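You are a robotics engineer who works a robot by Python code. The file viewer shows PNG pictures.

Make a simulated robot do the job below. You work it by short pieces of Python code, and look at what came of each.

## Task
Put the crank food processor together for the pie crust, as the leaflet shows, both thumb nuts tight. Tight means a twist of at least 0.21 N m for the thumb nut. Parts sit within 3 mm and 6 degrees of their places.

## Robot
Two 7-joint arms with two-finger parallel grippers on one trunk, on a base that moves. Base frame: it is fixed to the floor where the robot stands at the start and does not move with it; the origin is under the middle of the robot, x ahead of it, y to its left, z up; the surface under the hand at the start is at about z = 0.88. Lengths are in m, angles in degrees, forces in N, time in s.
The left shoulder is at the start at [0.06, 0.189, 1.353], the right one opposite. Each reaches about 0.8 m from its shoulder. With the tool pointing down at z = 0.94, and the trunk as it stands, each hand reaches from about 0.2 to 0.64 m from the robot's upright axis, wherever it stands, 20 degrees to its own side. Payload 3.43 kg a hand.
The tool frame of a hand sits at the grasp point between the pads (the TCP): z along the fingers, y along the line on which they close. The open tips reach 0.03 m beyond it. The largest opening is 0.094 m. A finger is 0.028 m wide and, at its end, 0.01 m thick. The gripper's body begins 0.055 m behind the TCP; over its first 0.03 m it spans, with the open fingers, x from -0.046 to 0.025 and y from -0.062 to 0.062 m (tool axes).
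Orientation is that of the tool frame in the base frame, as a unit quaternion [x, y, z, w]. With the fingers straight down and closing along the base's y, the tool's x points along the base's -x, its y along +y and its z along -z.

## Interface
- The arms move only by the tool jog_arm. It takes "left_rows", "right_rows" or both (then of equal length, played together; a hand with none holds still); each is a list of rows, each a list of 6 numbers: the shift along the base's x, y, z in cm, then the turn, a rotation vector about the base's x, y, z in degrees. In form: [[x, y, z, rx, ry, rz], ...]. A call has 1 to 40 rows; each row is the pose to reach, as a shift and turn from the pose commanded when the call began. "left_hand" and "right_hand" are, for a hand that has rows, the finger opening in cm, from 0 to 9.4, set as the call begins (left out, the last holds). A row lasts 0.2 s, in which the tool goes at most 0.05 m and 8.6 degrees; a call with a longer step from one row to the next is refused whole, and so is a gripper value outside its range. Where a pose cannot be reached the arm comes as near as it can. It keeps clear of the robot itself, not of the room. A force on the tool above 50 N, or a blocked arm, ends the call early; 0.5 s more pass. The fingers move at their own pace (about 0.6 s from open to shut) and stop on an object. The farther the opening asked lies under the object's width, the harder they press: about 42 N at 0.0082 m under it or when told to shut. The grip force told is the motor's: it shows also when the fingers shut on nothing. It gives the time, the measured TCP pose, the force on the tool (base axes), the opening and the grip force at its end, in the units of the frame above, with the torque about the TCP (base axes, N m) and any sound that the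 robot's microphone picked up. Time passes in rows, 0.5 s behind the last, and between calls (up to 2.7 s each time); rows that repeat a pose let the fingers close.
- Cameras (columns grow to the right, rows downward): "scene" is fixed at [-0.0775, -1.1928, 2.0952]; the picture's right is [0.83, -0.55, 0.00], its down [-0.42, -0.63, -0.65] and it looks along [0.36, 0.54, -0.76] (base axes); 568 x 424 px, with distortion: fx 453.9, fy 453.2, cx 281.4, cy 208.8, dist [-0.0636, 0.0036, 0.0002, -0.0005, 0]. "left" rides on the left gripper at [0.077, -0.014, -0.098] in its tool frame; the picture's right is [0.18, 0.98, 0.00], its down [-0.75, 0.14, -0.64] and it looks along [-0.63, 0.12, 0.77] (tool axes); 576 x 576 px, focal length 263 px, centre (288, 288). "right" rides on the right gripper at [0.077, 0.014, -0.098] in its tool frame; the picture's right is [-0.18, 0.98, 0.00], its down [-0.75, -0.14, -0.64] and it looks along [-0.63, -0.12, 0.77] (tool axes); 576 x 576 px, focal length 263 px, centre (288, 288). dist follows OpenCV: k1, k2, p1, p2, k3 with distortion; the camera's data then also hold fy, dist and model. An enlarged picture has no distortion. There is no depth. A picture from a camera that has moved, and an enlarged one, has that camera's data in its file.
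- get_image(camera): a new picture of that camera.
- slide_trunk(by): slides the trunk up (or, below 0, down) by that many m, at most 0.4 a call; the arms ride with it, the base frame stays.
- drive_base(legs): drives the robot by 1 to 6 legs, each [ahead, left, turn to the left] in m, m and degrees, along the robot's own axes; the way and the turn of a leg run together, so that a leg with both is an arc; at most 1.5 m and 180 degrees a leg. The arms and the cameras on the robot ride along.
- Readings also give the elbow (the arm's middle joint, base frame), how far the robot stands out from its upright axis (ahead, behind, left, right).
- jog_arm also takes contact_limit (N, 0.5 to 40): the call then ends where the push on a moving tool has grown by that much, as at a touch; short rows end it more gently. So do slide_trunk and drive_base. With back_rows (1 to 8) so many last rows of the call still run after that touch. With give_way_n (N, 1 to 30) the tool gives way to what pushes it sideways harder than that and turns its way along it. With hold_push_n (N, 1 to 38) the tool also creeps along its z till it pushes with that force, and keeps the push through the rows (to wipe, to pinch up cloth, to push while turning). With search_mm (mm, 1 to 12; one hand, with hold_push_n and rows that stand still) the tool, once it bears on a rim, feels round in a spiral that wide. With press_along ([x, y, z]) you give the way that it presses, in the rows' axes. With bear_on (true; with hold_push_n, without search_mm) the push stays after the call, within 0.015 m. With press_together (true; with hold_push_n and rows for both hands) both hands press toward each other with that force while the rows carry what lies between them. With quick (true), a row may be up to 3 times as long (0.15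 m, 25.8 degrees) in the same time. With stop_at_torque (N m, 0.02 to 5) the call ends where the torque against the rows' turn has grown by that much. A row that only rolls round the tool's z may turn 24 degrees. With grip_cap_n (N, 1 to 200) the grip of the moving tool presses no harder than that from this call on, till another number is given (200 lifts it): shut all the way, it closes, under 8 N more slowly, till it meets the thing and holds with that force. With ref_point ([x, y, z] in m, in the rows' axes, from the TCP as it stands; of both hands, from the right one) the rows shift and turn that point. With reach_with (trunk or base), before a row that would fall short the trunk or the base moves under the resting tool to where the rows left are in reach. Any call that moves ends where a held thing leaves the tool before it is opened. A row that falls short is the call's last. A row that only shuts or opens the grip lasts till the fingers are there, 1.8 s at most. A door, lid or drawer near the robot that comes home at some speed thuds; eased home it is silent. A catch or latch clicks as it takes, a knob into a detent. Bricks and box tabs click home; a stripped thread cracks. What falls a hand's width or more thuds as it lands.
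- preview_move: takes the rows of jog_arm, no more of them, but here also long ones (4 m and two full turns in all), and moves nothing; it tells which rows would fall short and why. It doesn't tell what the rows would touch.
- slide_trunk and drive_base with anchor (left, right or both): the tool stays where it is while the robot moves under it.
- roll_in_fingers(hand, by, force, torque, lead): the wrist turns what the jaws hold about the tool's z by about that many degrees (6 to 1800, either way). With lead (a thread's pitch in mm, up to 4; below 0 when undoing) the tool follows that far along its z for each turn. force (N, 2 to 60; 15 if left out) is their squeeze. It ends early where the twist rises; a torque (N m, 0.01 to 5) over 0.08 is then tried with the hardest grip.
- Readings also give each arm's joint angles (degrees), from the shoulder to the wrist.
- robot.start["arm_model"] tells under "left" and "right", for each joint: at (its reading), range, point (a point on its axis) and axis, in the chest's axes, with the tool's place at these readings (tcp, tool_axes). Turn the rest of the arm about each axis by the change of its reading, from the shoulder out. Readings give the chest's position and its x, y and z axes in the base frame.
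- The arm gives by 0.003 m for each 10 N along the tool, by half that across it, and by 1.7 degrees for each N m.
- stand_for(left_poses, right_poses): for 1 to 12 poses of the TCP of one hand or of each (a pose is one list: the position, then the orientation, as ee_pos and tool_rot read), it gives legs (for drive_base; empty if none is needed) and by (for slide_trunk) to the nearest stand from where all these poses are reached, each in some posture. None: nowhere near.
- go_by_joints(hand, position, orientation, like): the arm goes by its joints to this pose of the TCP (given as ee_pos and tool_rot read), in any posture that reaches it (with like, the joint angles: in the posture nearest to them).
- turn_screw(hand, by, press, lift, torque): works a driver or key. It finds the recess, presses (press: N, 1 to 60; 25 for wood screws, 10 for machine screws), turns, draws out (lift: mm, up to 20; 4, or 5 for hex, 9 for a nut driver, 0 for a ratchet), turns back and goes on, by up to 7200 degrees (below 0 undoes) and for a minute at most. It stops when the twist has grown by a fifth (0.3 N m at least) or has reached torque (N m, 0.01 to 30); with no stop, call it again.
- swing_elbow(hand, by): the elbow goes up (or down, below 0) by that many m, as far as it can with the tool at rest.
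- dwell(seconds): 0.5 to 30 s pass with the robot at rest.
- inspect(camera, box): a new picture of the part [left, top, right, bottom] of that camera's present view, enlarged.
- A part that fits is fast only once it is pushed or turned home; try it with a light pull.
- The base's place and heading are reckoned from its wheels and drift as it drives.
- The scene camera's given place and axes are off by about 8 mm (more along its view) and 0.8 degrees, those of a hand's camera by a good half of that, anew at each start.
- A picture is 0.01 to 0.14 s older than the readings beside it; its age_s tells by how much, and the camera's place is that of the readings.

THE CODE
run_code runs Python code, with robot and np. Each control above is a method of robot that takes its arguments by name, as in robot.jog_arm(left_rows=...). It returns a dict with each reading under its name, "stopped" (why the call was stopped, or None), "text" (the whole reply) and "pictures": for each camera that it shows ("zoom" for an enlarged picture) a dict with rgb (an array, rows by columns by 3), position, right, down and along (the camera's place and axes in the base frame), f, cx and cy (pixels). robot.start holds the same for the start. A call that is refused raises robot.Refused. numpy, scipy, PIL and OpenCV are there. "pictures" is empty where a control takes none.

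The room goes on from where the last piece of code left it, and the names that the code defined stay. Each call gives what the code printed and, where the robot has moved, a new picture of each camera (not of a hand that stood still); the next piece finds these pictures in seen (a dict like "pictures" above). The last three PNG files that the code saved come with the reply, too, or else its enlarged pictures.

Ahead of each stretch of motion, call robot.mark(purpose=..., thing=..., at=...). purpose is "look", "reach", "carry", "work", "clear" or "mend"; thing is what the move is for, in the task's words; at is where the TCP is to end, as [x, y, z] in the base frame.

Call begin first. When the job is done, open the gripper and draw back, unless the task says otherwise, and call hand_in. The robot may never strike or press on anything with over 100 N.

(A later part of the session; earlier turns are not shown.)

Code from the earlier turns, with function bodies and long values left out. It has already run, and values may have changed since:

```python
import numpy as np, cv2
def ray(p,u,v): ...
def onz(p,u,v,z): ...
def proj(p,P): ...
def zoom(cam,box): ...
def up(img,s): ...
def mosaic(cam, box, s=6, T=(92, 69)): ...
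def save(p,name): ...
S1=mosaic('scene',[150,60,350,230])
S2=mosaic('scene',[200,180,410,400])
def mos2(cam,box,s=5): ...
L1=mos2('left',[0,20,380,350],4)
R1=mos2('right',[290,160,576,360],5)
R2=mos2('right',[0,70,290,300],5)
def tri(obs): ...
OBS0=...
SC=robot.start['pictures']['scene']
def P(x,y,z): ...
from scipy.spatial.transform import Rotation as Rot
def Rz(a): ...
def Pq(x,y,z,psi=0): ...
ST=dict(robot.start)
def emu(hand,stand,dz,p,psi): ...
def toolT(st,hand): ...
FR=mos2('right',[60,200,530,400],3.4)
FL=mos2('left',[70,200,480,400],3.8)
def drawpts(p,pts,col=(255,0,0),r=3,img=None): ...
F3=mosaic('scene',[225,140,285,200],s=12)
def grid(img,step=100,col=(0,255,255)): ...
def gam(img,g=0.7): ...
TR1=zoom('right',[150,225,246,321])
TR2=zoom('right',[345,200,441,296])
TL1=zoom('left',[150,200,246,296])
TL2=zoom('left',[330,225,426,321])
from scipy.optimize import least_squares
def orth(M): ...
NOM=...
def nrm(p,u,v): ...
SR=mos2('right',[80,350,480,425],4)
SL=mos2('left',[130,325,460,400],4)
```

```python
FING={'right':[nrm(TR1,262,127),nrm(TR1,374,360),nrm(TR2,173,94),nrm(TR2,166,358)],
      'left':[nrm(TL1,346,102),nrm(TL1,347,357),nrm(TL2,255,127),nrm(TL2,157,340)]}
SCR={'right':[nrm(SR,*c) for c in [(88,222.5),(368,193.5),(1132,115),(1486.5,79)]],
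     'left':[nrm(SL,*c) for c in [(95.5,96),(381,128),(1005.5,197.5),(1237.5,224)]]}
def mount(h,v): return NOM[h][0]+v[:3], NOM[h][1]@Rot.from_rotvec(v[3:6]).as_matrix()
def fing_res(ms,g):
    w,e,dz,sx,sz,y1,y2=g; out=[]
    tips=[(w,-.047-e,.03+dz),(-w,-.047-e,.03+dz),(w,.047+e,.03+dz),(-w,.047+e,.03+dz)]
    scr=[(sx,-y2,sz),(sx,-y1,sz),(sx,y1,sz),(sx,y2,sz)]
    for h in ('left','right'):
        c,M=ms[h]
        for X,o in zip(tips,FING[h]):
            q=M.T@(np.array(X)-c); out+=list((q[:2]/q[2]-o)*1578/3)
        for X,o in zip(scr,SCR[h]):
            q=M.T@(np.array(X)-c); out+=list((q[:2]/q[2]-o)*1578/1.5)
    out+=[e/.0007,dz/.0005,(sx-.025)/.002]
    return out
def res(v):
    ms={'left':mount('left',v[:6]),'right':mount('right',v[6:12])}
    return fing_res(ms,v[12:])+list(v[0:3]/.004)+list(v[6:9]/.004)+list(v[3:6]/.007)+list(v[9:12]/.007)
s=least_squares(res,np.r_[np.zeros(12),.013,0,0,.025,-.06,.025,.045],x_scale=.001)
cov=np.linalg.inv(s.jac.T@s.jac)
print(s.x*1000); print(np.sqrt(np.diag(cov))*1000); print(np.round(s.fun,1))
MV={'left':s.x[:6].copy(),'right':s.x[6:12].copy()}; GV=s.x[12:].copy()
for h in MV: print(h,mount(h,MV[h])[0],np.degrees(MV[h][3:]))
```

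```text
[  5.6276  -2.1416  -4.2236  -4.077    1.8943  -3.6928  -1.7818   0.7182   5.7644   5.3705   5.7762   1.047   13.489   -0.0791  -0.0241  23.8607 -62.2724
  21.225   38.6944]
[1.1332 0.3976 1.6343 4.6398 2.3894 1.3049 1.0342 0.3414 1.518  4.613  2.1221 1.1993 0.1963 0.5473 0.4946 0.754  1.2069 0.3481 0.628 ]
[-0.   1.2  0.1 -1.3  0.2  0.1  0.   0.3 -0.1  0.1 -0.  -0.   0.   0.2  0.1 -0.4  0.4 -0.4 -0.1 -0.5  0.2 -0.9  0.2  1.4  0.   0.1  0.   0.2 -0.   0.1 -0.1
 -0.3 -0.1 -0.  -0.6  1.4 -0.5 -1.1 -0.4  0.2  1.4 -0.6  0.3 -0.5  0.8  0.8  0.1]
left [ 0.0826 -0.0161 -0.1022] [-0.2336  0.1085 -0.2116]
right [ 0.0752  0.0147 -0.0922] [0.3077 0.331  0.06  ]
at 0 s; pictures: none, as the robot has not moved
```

```python
def corr(p,h,st=None):
    # corrected copy of a hand-camera picture
    t,Rm=toolT(st or ST,h); c,M=mount(h,MV[h])
    Rg=orth(np.array([p['right'],p['down'],p['along']]).T)
    Rt=Rg@NOM[h][1].T
    q=dict(p); W=Rt@M
    q.update(position=t+Rt@c,right=W[:,0],down=W[:,1],along=W[:,2]); return q
SV=np.zeros(6)
def corrS(p,v=None):
    v=SV if v is None else v
    W=orth(np.array([p['right'],p['down'],p['along']]).T)@Rot.from_rotvec(v[3:]).as_matrix()
    q=dict(p); q.update(position=np.array(p['position'])+v[:3],right=W[:,0],down=W[:,1],along=W[:,2]); return q
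def which(p): return 'left' if p is L1 else 'right' if (p is R1 or p is R2) else 'scene'
OBS0['nut2?']=OBS0.pop('nut1'); 
use={k:o for k,o in OBS0.items() if k not in('nut2?','pusher','cap','ring')}
zpri={'leafBL':(.881,.001),'leafBR':(.881,.001)}
def res(v):
    out=list(v[:3]/.008)+list(v[3:6]/.014)
    for k,o in use.items():
        oo=[(corrS(p,v) if which(p)=='scene' else corr(p,which(p)),a,b) for p,a,b in o]
        X,_=tri(oo)
        for p,a,b in oo:
            c,d=ray(p,a,b); out+=list((np.eye(3)-np.outer(d,d))@(X-c)/.001)
    return out
s=least_squares(res,np.zeros(6),x_scale=.001); SV=s.x; print(SV)
for k,o in OBS0.items():
    X,e=tri([(corrS(p) if which(p)=='scene' else corr(p,which(p)),a,b) for p,a,b in o]); print(k,X,np.array(e))
S1c,S2c,L1c=corrS(S1),corrS(S2),corr(L1,'left')
print('nuts',onz(S1c,909,506,.893),onz(S1c,1032,582,.893),onz(L1c,329,1122,.893),'white',onz(L1c,1028,1131,.892),'knob',onz(S1c,254,682,.88))
print('shaft',onz(S2c,853,540,.925),onz(S2c,871,441,1.01))
```

```text
[ 0.0007 -0.005   0.001  -0.0036  0.0029 -0.007 ]
blue [ 0.6118 -0.1055  0.8886] [0.  0.4 0.4]
orange [ 0.5249 -0.2253  0.8961] [0.1 0.1]
orange_tip [ 0.5531 -0.1733  0.898 ] [0.4 0.1 0.3]
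gold [ 0.5425 -0.354   0.889 ] [0.2 0.2]
bowlboss [ 0.6634 -0.3478  0.9035] [0.1 0.1]
greyblade [0.7477 0.0168 0.9119] [0.1 0.5 0.4]
sp1 [0.4493 0.2891 0.8931] [0.1 0.1]
sp2 [0.4936 0.2824 0.8935] [0.2 0.2]
tube [0.3336 0.1642 0.9384] [0.5 0.5]
biggear [0.3949 0.0536 0.9335] [0. 0.]
cap [0.3862 0.2538 0.8892] [0.4 0.4]
crankhex [0.5934 0.3049 0.8875] [0.1 0.1]
pusher [0.7233 0.2798 0.9506] [1. 1.]
br_h1 [ 0.2537 -0.7213  0.8994] [0.2 0.2]
br_h2 [ 0.3578 -0.733   0.8995] [0.2 0.2]
br_h3 [ 0.4215 -0.7402  0.8996] [0.1 0.1]
br_h4 [ 0.4624 -0.7447  0.8995] [0. 0.]
lid_c [ 0.3541 -0.8584  0.8993] [0. 0.]
lid_p1 [ 0.3798 -0.8608  0.9117] [0.1 0.1]
lid_p2 [ 0.4175 -0.8648  0.9117] [0.1 0.1]
lid_h2 [ 0.4587 -0.8701  0.8993] [0.1 0.1]
leafBL [ 0.5632 -0.4819  0.8837] [0. 0.]
leafBR [ 0.5261 -0.9003  0.8838] [0.4 0.4]
ring [ 0.3525 -0.5729  0.9022] [2.2 2.2]
nut2? [ 0.6983 -0.1653  0.9509] [0.7 0.7]
nuts [ 0.7383 -0.1126  0.893 ] [ 0.7632 -0.216   0.893 ] [ 0.7617 -0.2155  0.893 ] white [0.6974 0.1558 0.892 ] knob [ 0.3057 -0.0116  0.88  ]
shaft [ 0.4866 -0.6706  0.925 ] [ 0.4873 -0.6696  1.01  ]
at 0 s; pictures: none, as the robot has not moved
```

```python
ST0=dict(ST)
robot.mark(purpose='reach',thing='bowl',at=[0.539,-0.579,1.2285])
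r=robot.drive_base(legs=[[0.205,-0.16,0]])
print(r['text']); ST=r
for h in ('left','right'):
    p=r['pictures'].get(h)
    if p is not None:
        t,Rm=toolT(ST,h); print(h,Rm.T@(p['position']-t),Rm.T@p['right'],Rm.T@p['down'],Rm.T@p['along'])
```

```text
clock: 5.8
left_ee_pos: [0.4758, 0.0892, 1.2068]
left_tool_rot: [0.0, 1.0, 0.0, -0.001]
left_ft_force: [-0.8, -0.3, 0.2]
left_wrist_torque: [0.0, -0.01, -0.01]
left_width: 0.0941
left_gripper_force: 0.0
left_joint angles: [-4.3, 12.7, 18.9, 116.8, 0.0, 31.7, 4.3]
left_elbow: [0.3043, 0.1019, 1.6243]
right_ee_pos: [0.4313, -0.4952, 1.2285]
right_tool_rot: [0.0, 1.0, 0.001, -0.001]
right_ft_force: [-1.1, 0.6, 0.3]
right_wrist_torque: [-0.01, -0.01, 0.03]
right_width: 0.0941
right_gripper_force: 0.1
right_joint angles: [40.1, 19.0, 10.8, 111.5, 0.0, 38.8, -40.1]
right_elbow: [0.2788, -0.3662, 1.6241]
trunk travel left (down, up): [-0.925, 0.065]
robot x, y, heading: [0.0953, -0.0735, -0.0]
stands out: [0.426, 0.253, 0.266, 0.482]
chest position: [0.0979, -0.0758, 1.3531]
chest axes: [[1.0, -0.0006, -0.0012], [0.0006, 1.0, 0.0007], [0.0012, -0.0007, 1.0]]
stops so far: 1
stopped in leg 1: the robot was blocked (the scanner: something stands in the base's way); the commanded pose is now the measured one
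at 6 s; pictures: scene, right, left
```

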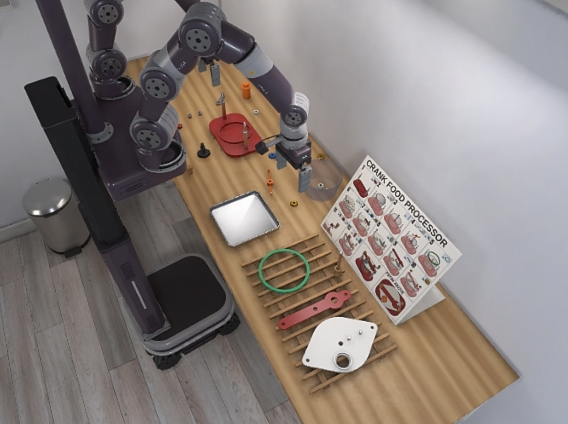

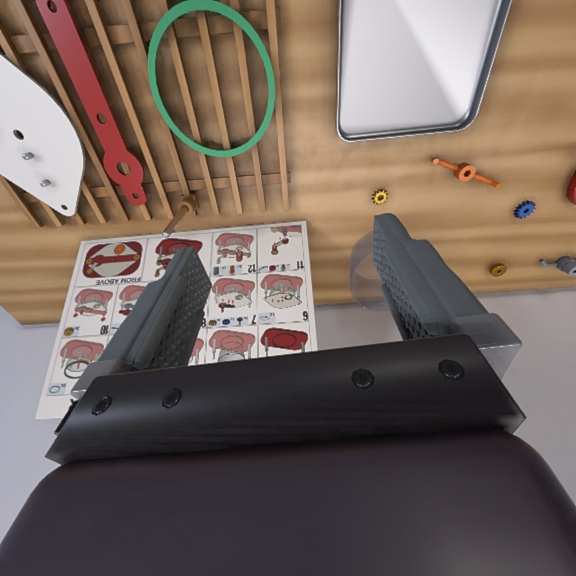

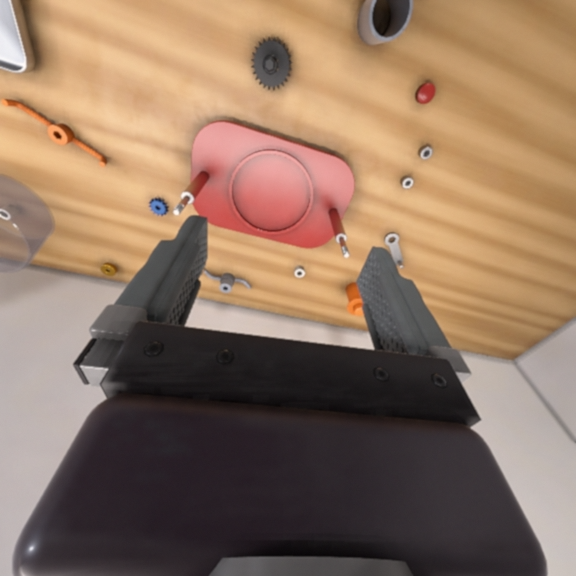

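```python
print({k:list(v.keys()) for k,v in r['pictures'].items()})
S4=mosaic('scene',[130,200,330,424],s=5); save(gam(S4['rgb'],.55),'a.png')
S5=mosaic('scene',[150,60,350,230]); save(S5,'b.png')
for h in ('left','right'):
    p=seen[h]; t,Rm=toolT(ST,h); print(h,Rm.T@(p['position']-t),Rm.T@p['right'],Rm.T@p['down'],Rm.T@p['along'])
```

```text
{}
left [ 0.0761 -0.0131 -0.098 ] [ 0.1822  0.9833 -0.0001] [-0.7534  0.1396 -0.6424] [-0.6316  0.1171  0.7663]
right [ 0.0768  0.0134 -0.0976] [-0.1853  0.9827 -0.0003] [-0.7526 -0.1421 -0.643 ] [-0.6318 -0.1188  0.7659]
at 6 s; pictures: a.png, b.png
```

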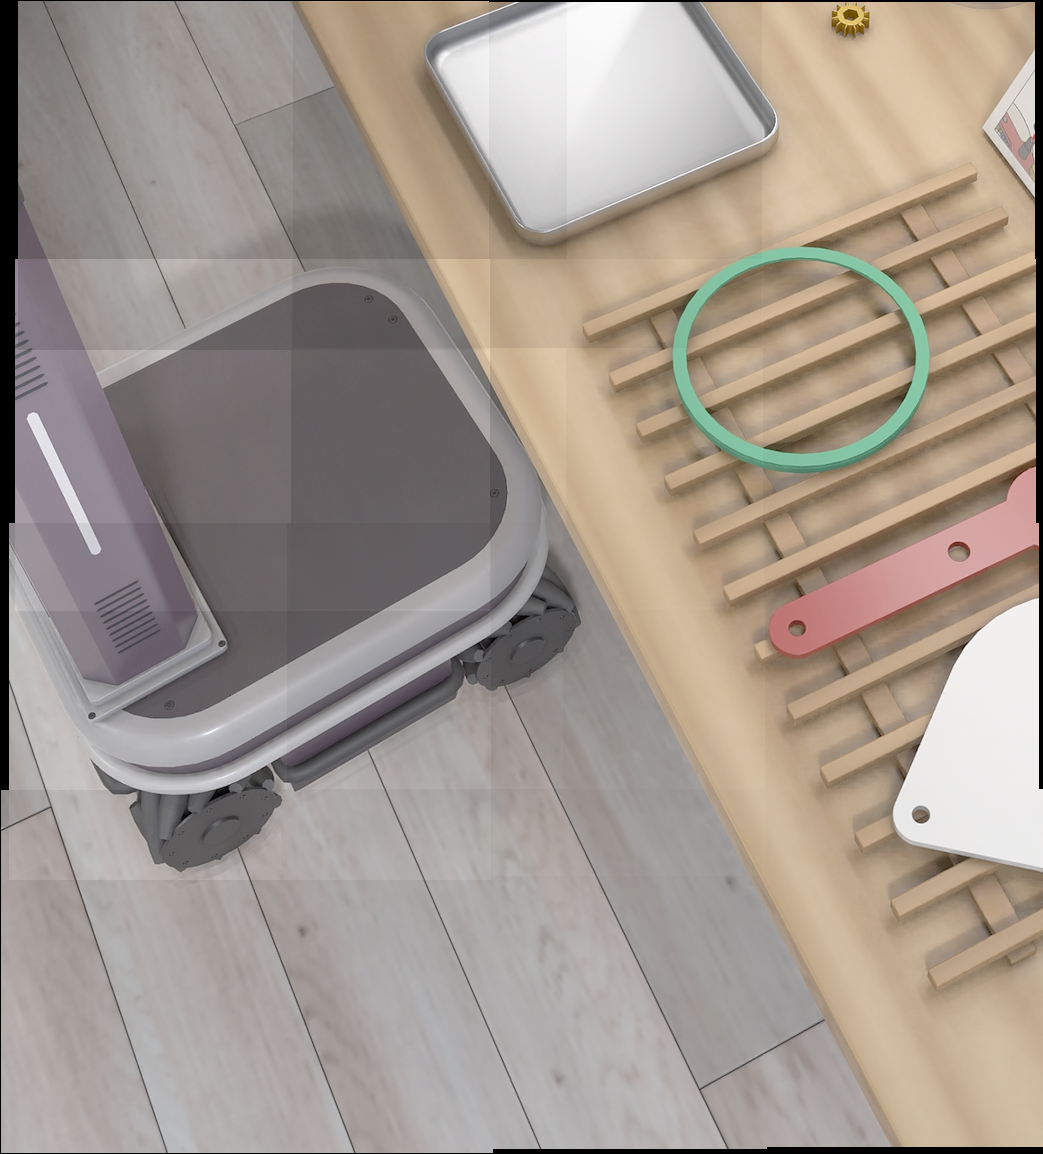

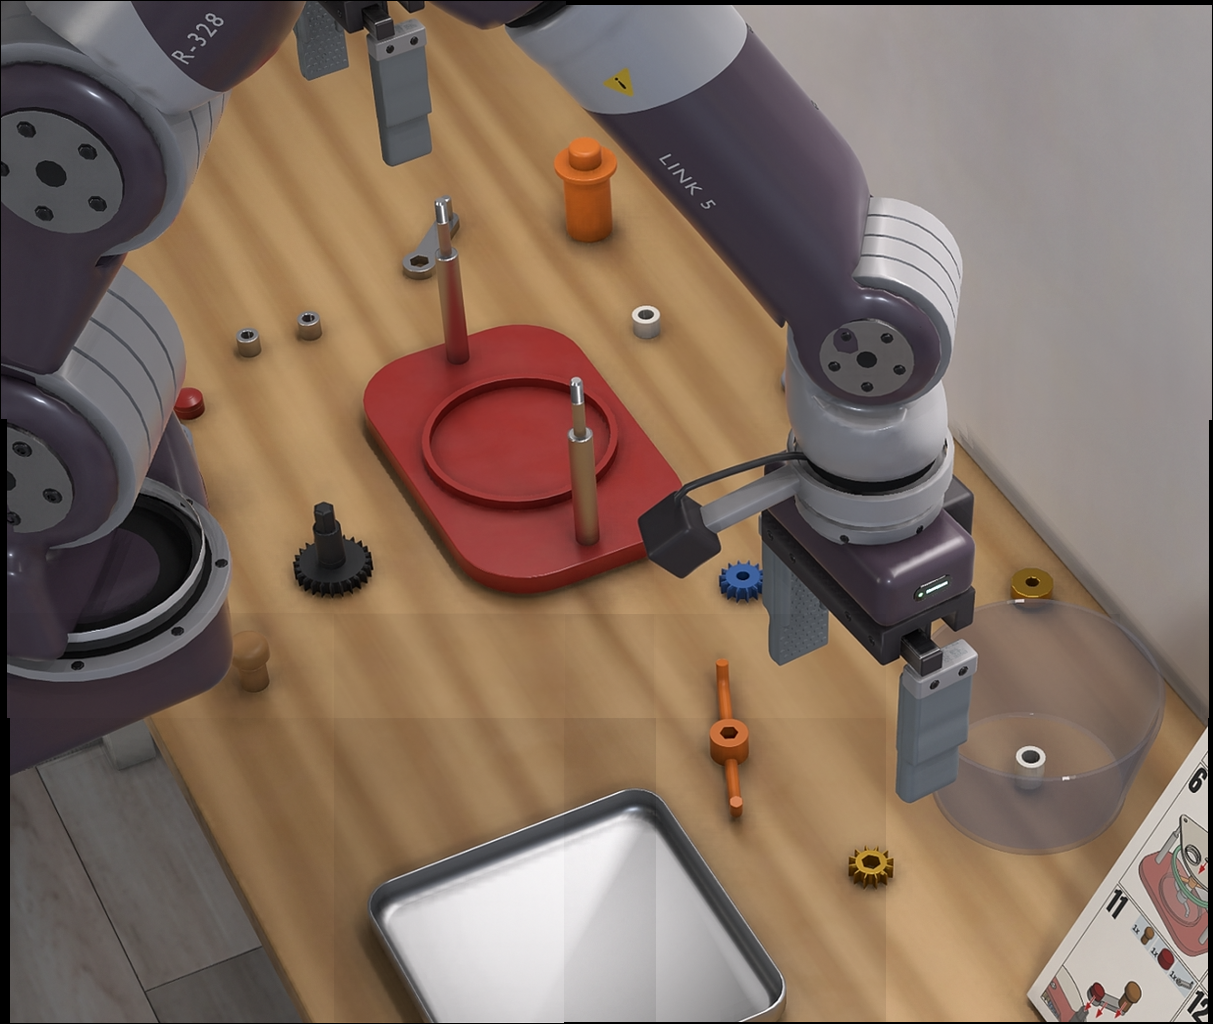

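```python
tests={
'grey L':dict(left_poses=[Pq(.748,.017,.925)]),
'grey R':dict(right_poses=[Pq(.748,.017,.925)]),
'nut2 R':dict(right_poses=[Pq(.763,-.216,.912)]),
'nut2 L':dict(left_poses=[Pq(.763,-.216,.912)]),
'nuts R':dict(right_poses=[Pq(.763,-.216,.912),Pq(.738,-.113,.912),Pq(.55,-.03,1.03)]),
'lid R':dict(right_poses=[Pq(.399,-.863,.932,83)]),
'lid+ctr R':dict(right_poses=[Pq(.399,-.863,.932,83),Pq(.555,.03,1.05,-5)]),
'shaft+ctr R':dict(right_poses=[Pq(.487,-.67,1.02),Pq(.56,.075,1.05,0)]),
'bowl R':dict(right_poses=[Pq(.61,-.33,.96,90),Pq(.52,.03,1.0,130)]),
'very far':dict(right_poses=[Pq(.85,-.2,.912)]),
'very far2':dict(right_poses=[Pq(.95,-.2,.912)]),
}
for k,t in tests.items(): print(k,robot.stand_for(**t)['text'].replace('\n',' '))
```

```text
grey L legs: [[0.0, 0.075, 0.0], [0.0, 0.0, -90.0]] by: -0.2
grey R legs: [[-0.075, 0.075, 0.0], [0.0, 0.0, 60.0]] by: -0.2
nut2 R legs: [[-0.075, -0.075, 0.0], [0.0, 0.0, 60.0]] by: -0.2
nut2 L legs: [[0.0, 0.0, -90.0]] by: -0.2
nuts R legs: [[-0.075, -0.075, 0.0], [0.0, 0.0, 60.0]] by: -0.2
lid R legs: [[-0.075, -0.3, 0.0]] by: -0.1
lid+ctr R legs: None by: None
shaft+ctr R legs: [[-0.075, -0.15, 0.0], [0.0, 0.0, 60.0]] by: -0.1
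bowl R legs: [[-0.075, 0.0, 0.0], [0.0, 0.0, 30.0]] by: -0.1
very far legs: None by: None
very far2 legs: None by: None
at 6 s; pictures: scene
```

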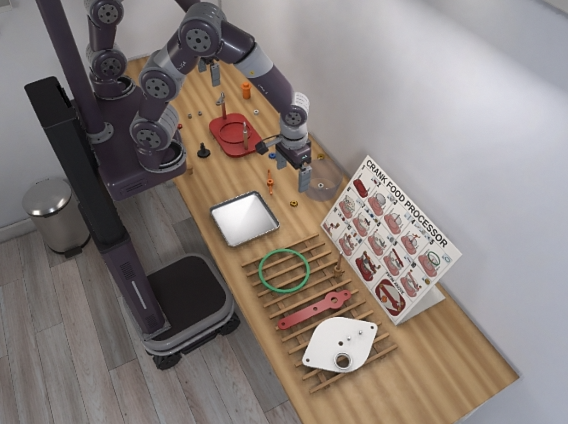

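```python
for s_,pp in ((ST0,robot.start['pictures']),(ST,seen)):
    print(np.array(s_['left_ee_pos'])-s_['right_ee_pos'], pp['left']['position']-pp['right']['position'], pp['left']['right'],pp['right']['right'],pp['left']['along'],pp['right']['along'])
L2=mos2('left',[130,100,420,320],5.4); save(L2,'a.png')
L3=mos2('left',[0,80,200,290],6); save(L3,'b.png')
R3=mos2('right',[340,130,576,320],6); save(R3,'c.png')
R4=mos2('right',[0,0,310,250],5); 
L4=mos2('left',[230,0,450,130],6);
```

```text
[ 0.0463  0.5826 -0.0212] [ 0.0441  0.5568 -0.0217] [-0.1861  0.9825  0.0004] [0.1843 0.9828 0.0005] [ 0.6301  0.1197 -0.7672] [ 0.6296 -0.1176 -0.768 ]
[ 0.0445  0.5844 -0.0217] [ 0.0452  0.5581 -0.0213] [-0.1822  0.9833  0.0005] [0.1853 0.9827 0.0019] [ 0.6301  0.1171 -0.7676] [ 0.6303 -0.1173 -0.7674]
at 6 s; pictures: a.png, b.png, c.png
```

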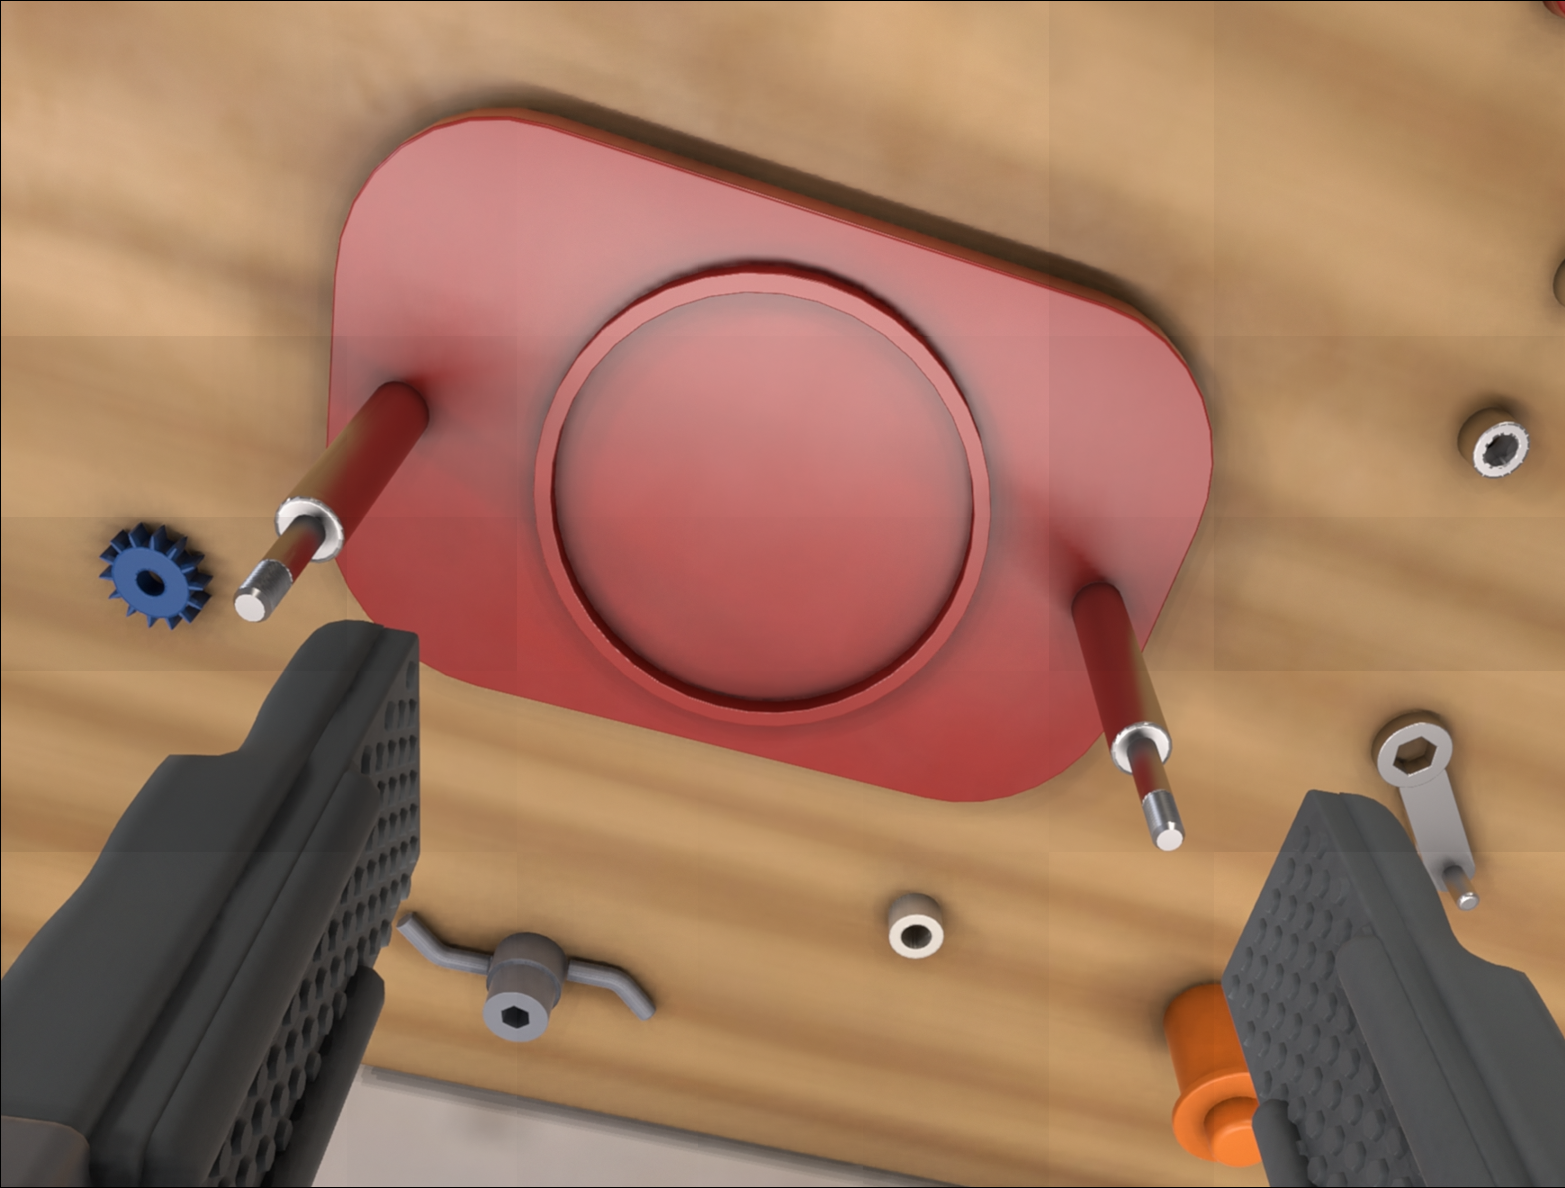

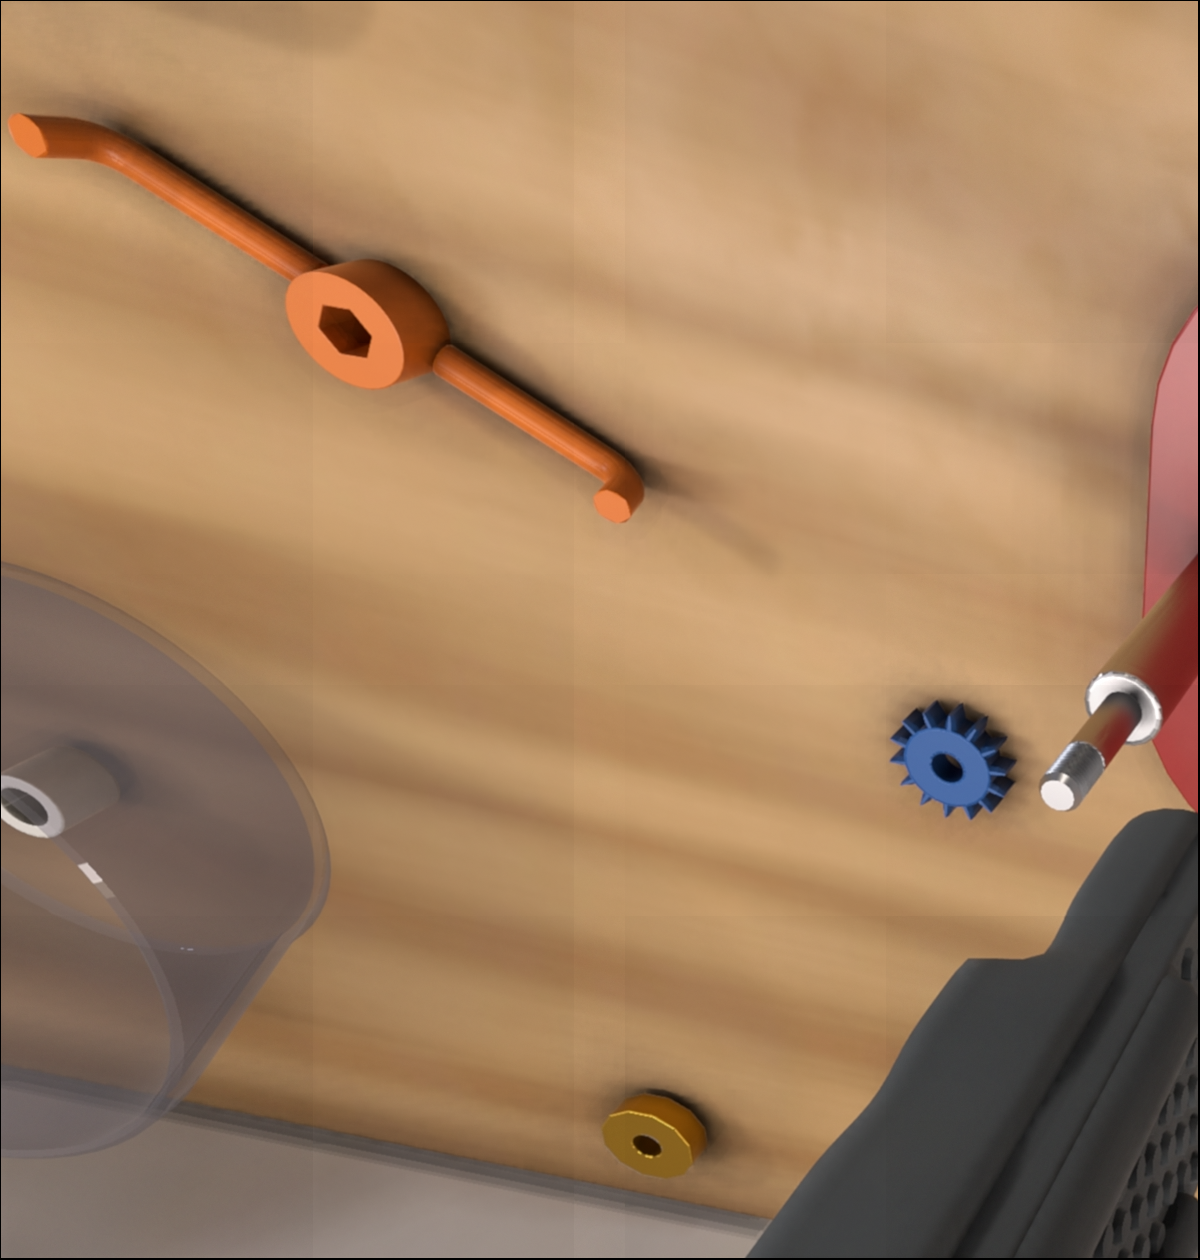

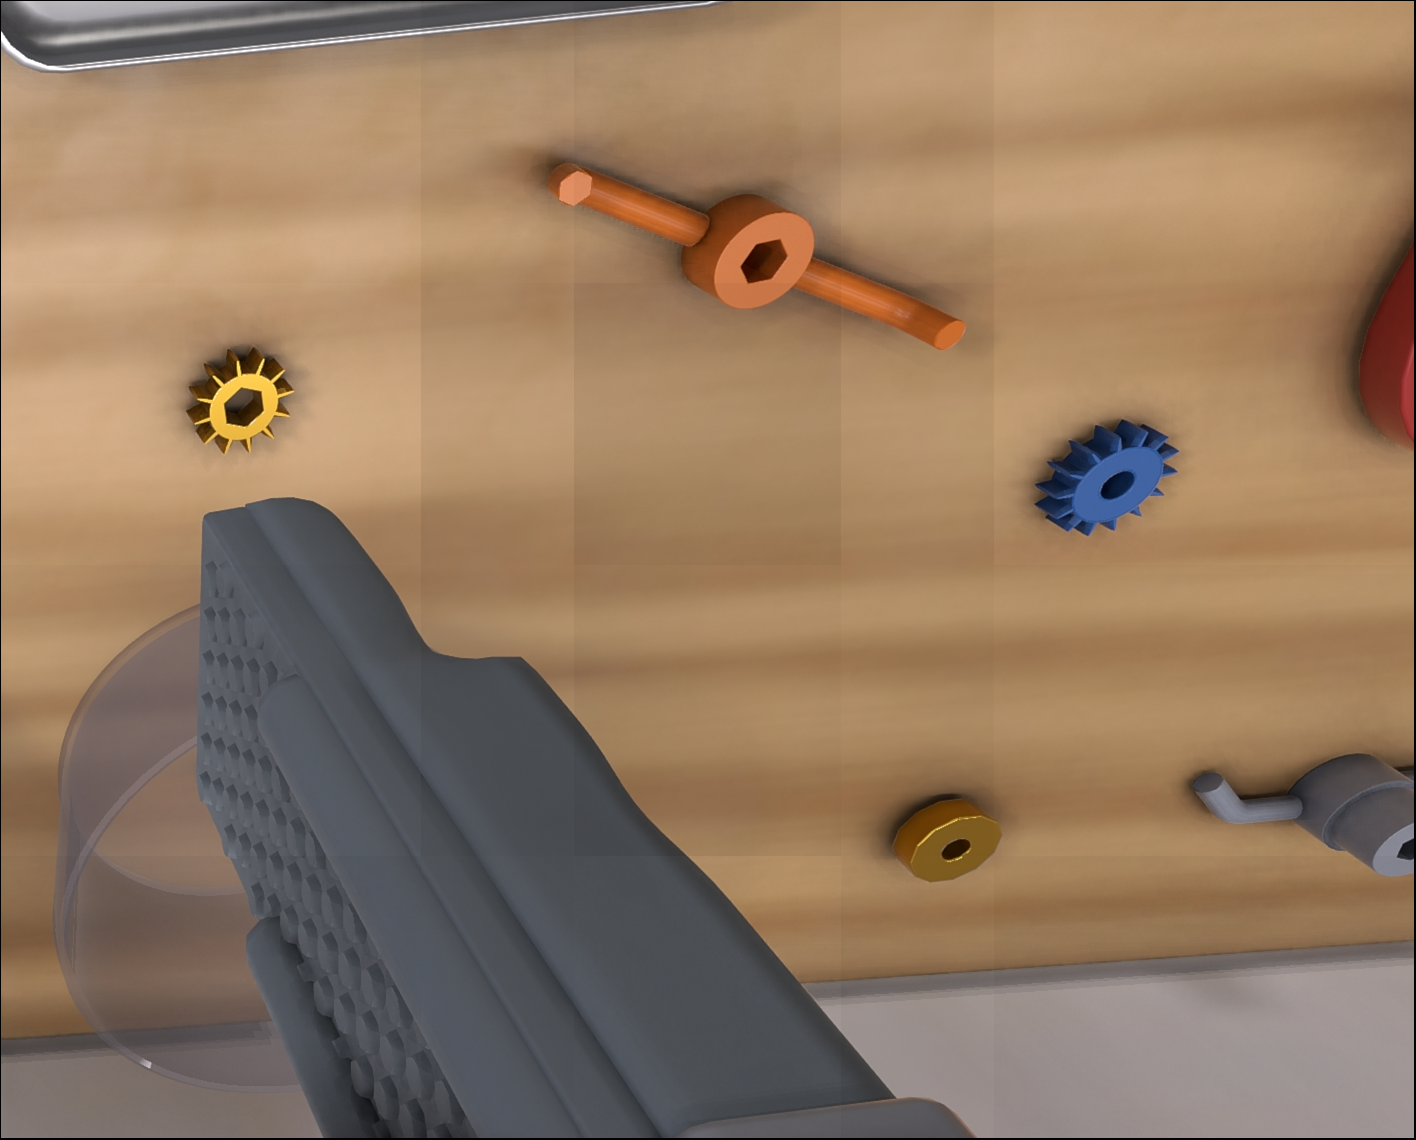

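```python
save(R4,'a.png'); save(L4,'b.png')
VIEWS={}   # name -> dict(hand, stand, t, R) tool pose as read (mean of the two noisy sources)
def addview(name,hand,st,p,stand):
    t,Rm=toolT(st,hand)
    Rg=orth(np.array([p['right'],p['down'],p['along']]).T)@NOM[hand][1].T
    tg=np.array(p['position'])-Rg@NOM[hand][0]
    Rmean=Rot.from_matrix(np.array([Rm,Rg])).mean().as_matrix()
    VIEWS[name]=dict(hand=hand,stand=stand,t=(t+tg)/2,R=Rmean,dv=np.zeros(6),raw=(t,tg))
addview('L0','left',ST0,L1,0); addview('R0','right',ST0,R1,0)
addview('L1','left',ST,L2,1); addview('R1','right',ST,R3,1)
OB=[]  # (view, landmark, normalised xy, sigma)
def ob(view,lm,p,u,v,sig=1.5): OB.append((view,lm,nrm(p,u,v),sig/p['f']))
for k,o in OBS0.items():
    if k in('nut2?','pusher','cap','ring'): continue
    for p,a,b in o: ob({'left':'L0','right':'R0','scene':'S'}[which(p)],k,p,a,b,1.2)
for k,c in dict(stud1=(577,381),stud2=(444,201),sh1=(580,435),sh2=(447,254),white=(646,314),nut2=(1032,582),crankhex=(419,261),ringc=(520,435)).items(): ob('S',k,S5,*c,1.2)
ob('S','nut1',S1,909,506); ob('S','orange_tip2',S1,736,802); ob('S','shafttop',S2,871,440); ob('S','lid_h1',S2,669,1104)
for k,c in dict(stud1=(498,997),stud2=(1108,1125),sh1=(554,929),sh2=(1112,1051),white=(1028,1131),nut2=(329,1122),crankpin=(1392,1113)).items(): ob('L0',k,L1,*c)
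for k,c in dict(stud1=(250,606),stud2=(1168,838),sh1=(309,529),sh2=(1141,748),white=(916,936),blue=(150,582),greyblade=(516,1017),sp2=(1501,449),crankhex=(1414,755),crankpin=(1468,902)).items(): ob('L1',k,L2,*c)
for k,c in dict(orange=(345,331),orange_tip=(611,506),orange_tip2=(28,135),nut2=(647,1146),bowlboss=(25,806)).items(): ob('L1',k,L3,*c)
for k,c in dict(orange=(764,260),orange_tip=(950,334),orange_tip2=(575,188),gold=(244,406),blue=(1118,485),nut1=(956,849)).items(): ob('R1',k,R3,*c)
```

```text
at 6 s; pictures: a.png, b.png
```

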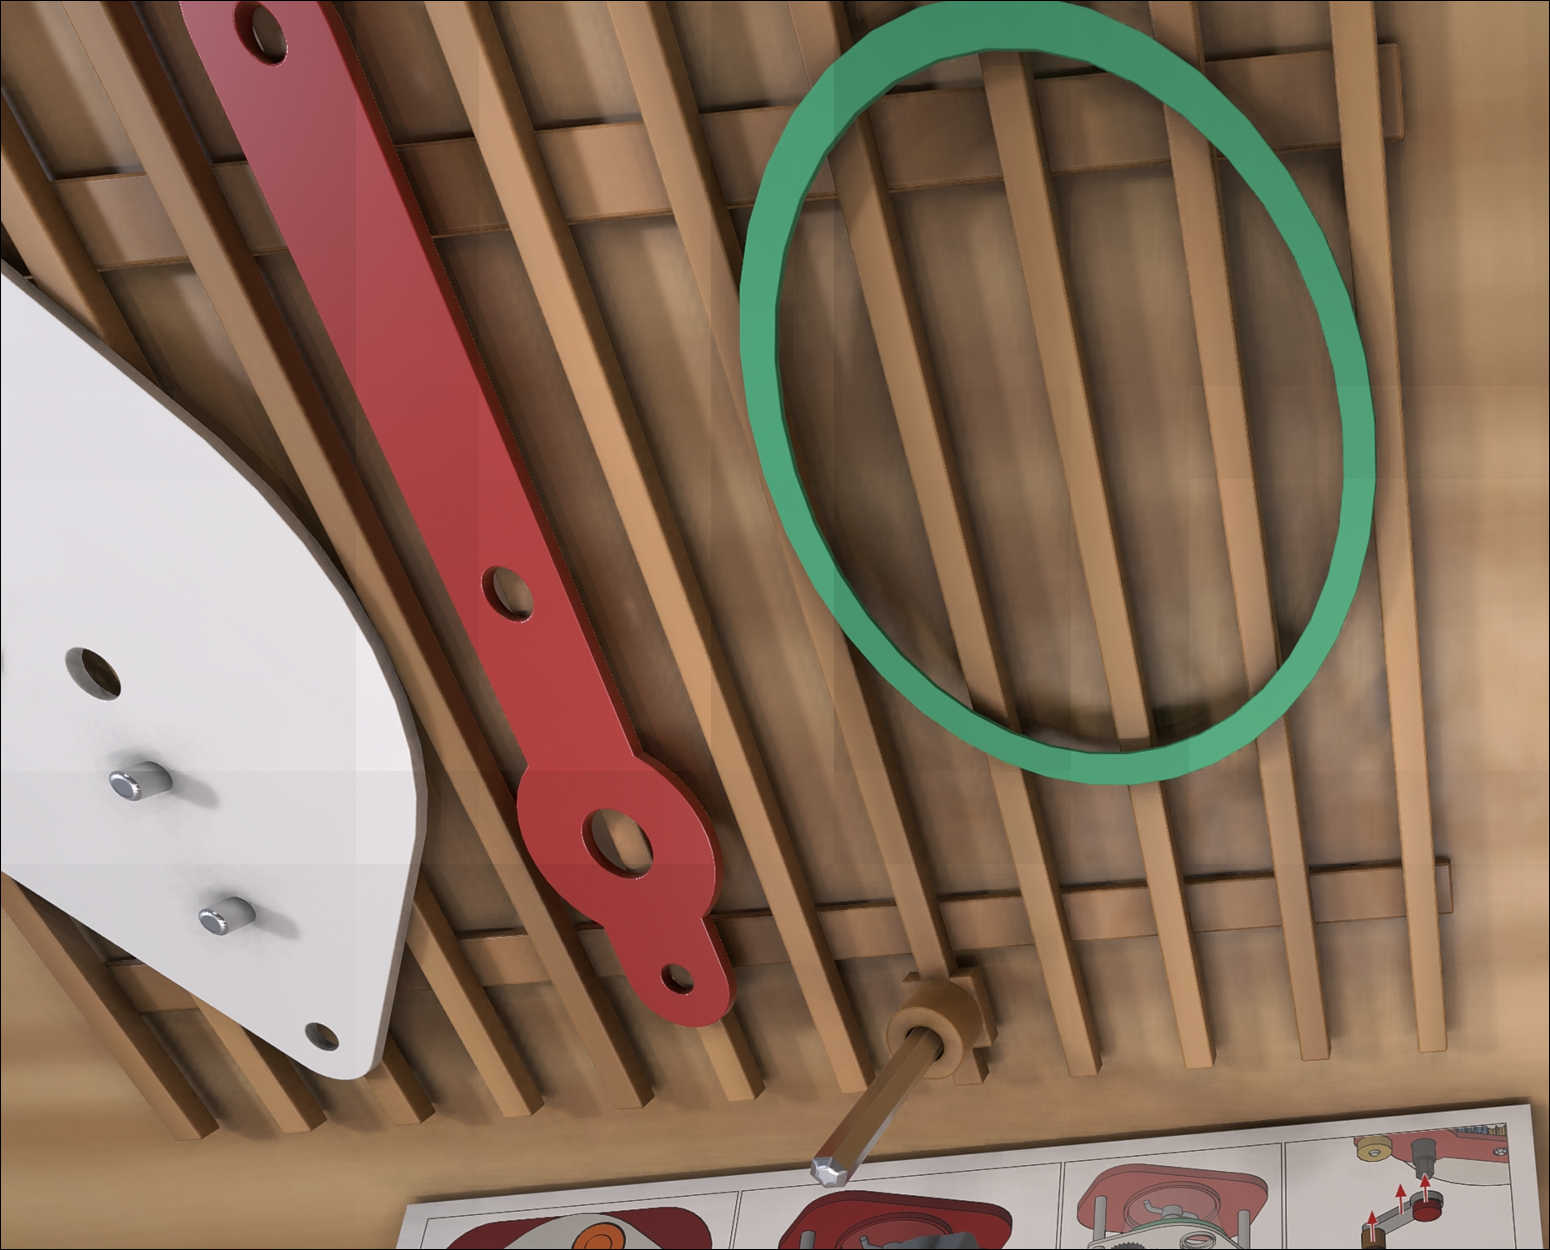

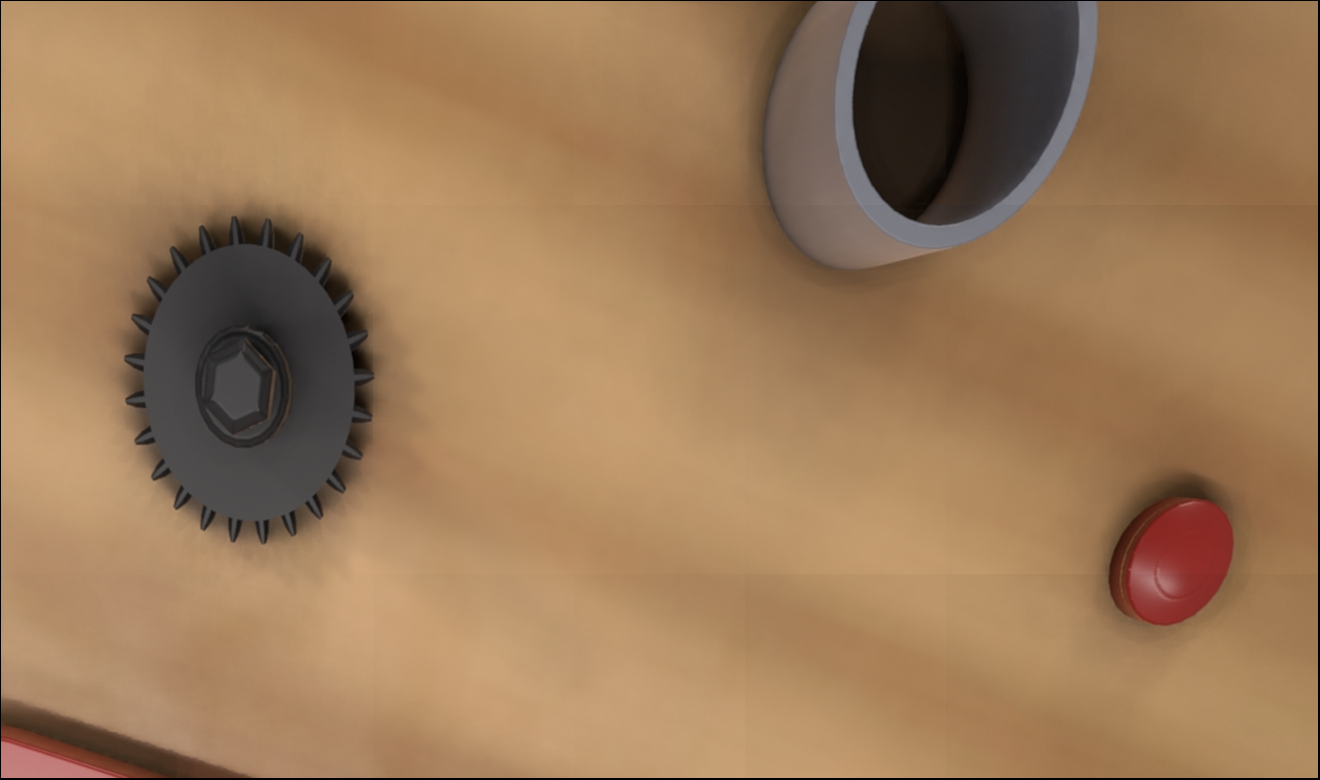

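```python
for k,c in dict(br_h1=(262,34),br_h2=(508,594),br_h3=(617,843),br_h4=(677,979),lid_c=(93,673),lid_p1=(122,785),lid_p2=(211,921),lid_h2=(322,1036),shafttop=(826,1172),leafBL=(1530,1104),leafBR=(406,1205)).items(): ob('R1',k,R4,*c)
ob('L1','biggear',L4,237,388)
OB=[o for o in OB if o[1]!='ringc']
STAND={0:np.zeros(3),1:np.zeros(3)}   # world = Rz(yaw)*reckoned + (dx,dy); stand 1 is the world
LM={}
SCN=(np.array(SC['position'],float),orth(np.array([SC['right'],SC['down'],SC['along']]).T))
def standT(s):
    c,n=np.cos(s[2]),np.sin(s[2]); return np.array([[c,-n,0],[n,c,0],[0,0,1]]),np.array([s[0],s[1],0])
def toolW(v,dv=None,stand=None):
    dv=v['dv'] if dv is None else dv
    A,b=standT(STAND[v['stand']] if stand is None else stand)
    return A@(v['t']+dv[:3])+b, A@Rot.from_rotvec(dv[3:]).as_matrix()@v['R']
def campose(name):
    if name=='S': return SCN[0]+SV[:3],SCN[1]@Rot.from_rotvec(SV[3:]).as_matrix()
    v=VIEWS[name]; t,Rm=toolW(v); c,M=mount(v['hand'],MV[v['hand']]); return t+Rm@c,Rm@M
def W(p,name):
    c,M=campose(name); q=dict(p); q.update(position=c,right=M[:,0],down=M[:,1],along=M[:,2]); return q
CONS=[]  # functions LM -> residual list
def BA(verbose=True):
    global SV,GV
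    names=sorted({o[1] for o in OB}); 
    cnt={n:len({o[0] for o in OB if o[1]==n}) for n in names}
    names=[n for n in names if cnt[n]>=2]
    for n in names:
        if n not in LM:
            A=np.zeros((3,3));b=np.zeros(3)
            for vw,l,xy,sg in OB:
                if l==n:
                    c,M=campose(vw); d=M@np.r_[xy,1]; d/=np.linalg.norm(d); Q=np.eye(3)-np.outer(d,d); A+=Q;b+=Q@c
            LM[n]=np.linalg.solve(A,b)
    obs=[o for o in OB if o[1] in names]
    vn=sorted({o[0] for o in obs if o[0]!='S'}); sn=[s for s in STAND if s!=1]
    x0=np.concatenate([MV['left'],MV['right'],GV,SV]+[STAND[s] for s in sn]+[VIEWS[v]['dv'] for v in vn]+[LM[n] for n in names])
    i1=25+3*len(sn); i2=i1+6*len(vn)
    vi=np.array([(vn.index(o[0]) if o[0]!='S' else len(vn)) for o in obs]); li=np.array([names.index(o[1]) for o in obs])
    xy=np.array([o[2] for o in obs]); sg=np.array([o[3] for o in obs])
    def f(x):
        ms={'left':mount('left',x[:6]),'right':mount('right',x[6:12])}
        st={1:np.zeros(3)}; st.update({s:x[25+3*i:28+3*i] for i,s in enumerate(sn)})
        dv=x[i1:i2].reshape(-1,6); X=x[i2:].reshape(-1,3)
        C=[];Ms=[]
        for i,v in enumerate(vn):
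            V=VIEWS[v]; t,Rm=toolW(V,dv[i],st[V['stand']]); c,M=ms[V['hand']]; C.append(t+Rm@c);Ms.append(Rm@M)
        C.append(SCN[0]+x[19:22]);Ms.append(SCN[1]@Rot.from_rotvec(x[22:25]).as_matrix())
        C=np.array(C);Ms=np.array(Ms)
        q=np.einsum('nij,ni->nj',Ms[vi],X[li]-C[vi])
        e=(q[:,:2]/q[:,2:]-xy)/sg[:,None]
        lm=dict(LM); lm.update(zip(names,X))
        out=[e.ravel(),fing_res(ms,x[12:19]),x[0:3]/.004,x[6:9]/.004,x[3:6]/.007,x[9:12]/.007,x[19:22]/.012,x[22:25]/.015,
             x[25:i1]/.02,(dv[:,:3]/.0006).ravel(),(dv[:,3:]/.0013).ravel()]+[np.atleast_1d(c(lm)) for c in CONS]
        return np.concatenate(out)
    s=least_squares(f,x0,x_scale=.001,loss='soft_l1',f_scale=2.0,max_nfev=30); x=s.x
    MV['left']=x[:6];MV['right']=x[6:12];GV=x[12:19];SV=x[19:25]
    for i,k in enumerate(sn): STAND[k]=x[25+3*i:28+3*i]
    for i,v in enumerate(vn): VIEWS[v]['dv']=x[i1+6*i:i1+6*i+6]
    for i,n in enumerate(names): LM[n]=x[i2+3*i:i2+3*i+3]
    e=np.linalg.norm(s.fun[:2*len(obs)].reshape(-1,2),axis=1)
    if verbose:
        print('rms',np.sqrt((e**2).mean()).round(2),'worst',[(obs[i][0],obs[i][1],round(float(e[i]),1)) for i in np.argsort(-e)[:4]])
        for h in MV: print(h,mount(h,MV[h])[0],np.degrees(MV[h][3:]))
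        print('stands',STAND,'tip',GV[:3])
CONS.append(lambda m:[(m[a][2]-m['br_h1'][2])/.0003 for a in('br_h2','br_h3','br_h4','lid_c','lid_h2')]+[(m['stud1'][2]-m['stud2'][2])/.0002,(m['sh1'][2]-m['sh2'][2])/.0002,(m['sp1'][2]-m['sp2'][2])/.0003,(m['nut1'][2]-m['nut2'][2])/.0003,(m['blue'][2]-m['gold'][2])/.0005]
   +list((m['stud1']-m['sh1'])[:2]/.0003)+list((m['stud2']-m['sh2'])[:2]/.0003))
BA()
for k,v in LM.items(): print(k,v)
for k,v in VIEWS.items(): print(k,v['dv']*1000)
print(np.linalg.norm(LM['stud1']-LM['stud2']),np.linalg.norm(LM['br_h1']-LM['br_h4']))
```

```text
rms 0.51 worst [('S', 'stud2', 2.2), ('S', 'tube', 1.0), ('R0', 'br_h1', 1.0), ('S', 'crankhex', 0.9)]
left [ 0.0824 -0.0162 -0.1024] [-0.1824  0.151  -0.2243]
right [ 0.075   0.0147 -0.0926] [0.5048 0.341  0.0002]
stands {0: array([ 0.0006, -0.0002, -0.0014]), 1: array([0., 0., 0.])} tip [ 0.0135 -0.     -0.    ]
biggear [0.3962 0.053  0.9316]
blue [ 0.6125 -0.1066  0.8873]
bowlboss [ 0.6641 -0.3494  0.9017]
br_h1 [ 0.254  -0.7239  0.8987]
br_h2 [ 0.3582 -0.7354  0.8987]
br_h3 [ 0.4217 -0.7426  0.8987]
br_h4 [ 0.4627 -0.7471  0.8987]
crankhex [0.595  0.3045 0.8866]
crankpin [0.6388 0.3401 0.9026]
gold [ 0.5431 -0.3555  0.8873]
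greyblade [0.7483 0.0153 0.9105]
leafBL [ 0.5636 -0.4837  0.8822]
leafBR [ 0.5261 -0.9025  0.8829]
lid_c [ 0.3542 -0.8609  0.8987]
lid_h2 [ 0.4587 -0.8724  0.8986]
lid_p1 [ 0.3798 -0.8634  0.9115]
lid_p2 [ 0.4175 -0.8673  0.9114]
nut1 [ 0.7393 -0.1145  0.8914]
nut2 [ 0.7637 -0.2176  0.8913]
orange [ 0.5255 -0.2267  0.8948]
orange_tip [ 0.5536 -0.1747  0.8969]
orange_tip2 [ 0.4977 -0.2788  0.8967]
sh1 [ 0.5428 -0.0279  0.9823]
sh2 [0.5615 0.1814 0.9823]
shafttop [ 0.4904 -0.6695  1.0045]
sp1 [0.4506 0.289  0.8921]
sp2 [0.4949 0.2824 0.8922]
stud1 [ 0.5428 -0.0279  1.0249]
stud2 [0.5617 0.1814 1.0249]
tube [0.3341 0.1642 0.9367]
white [0.6978 0.155  0.8921]
L0 [ 0.0132  0.0536 -0.3123 -0.0752  0.0407 -0.4289]
R0 [-0.0126 -0.0538 -0.1416 -0.3807 -0.3526  0.4477]
L1 [ 0.3935 -0.0963  0.4897  0.1394 -0.509   0.7139]
R1 [-0.4033  0.1192 -0.0074 -0.0787  1.0352  0.2586]
0.21014402861550438 0.2099744500117066
at 6 s; pictures: none, as the robot has not moved
```

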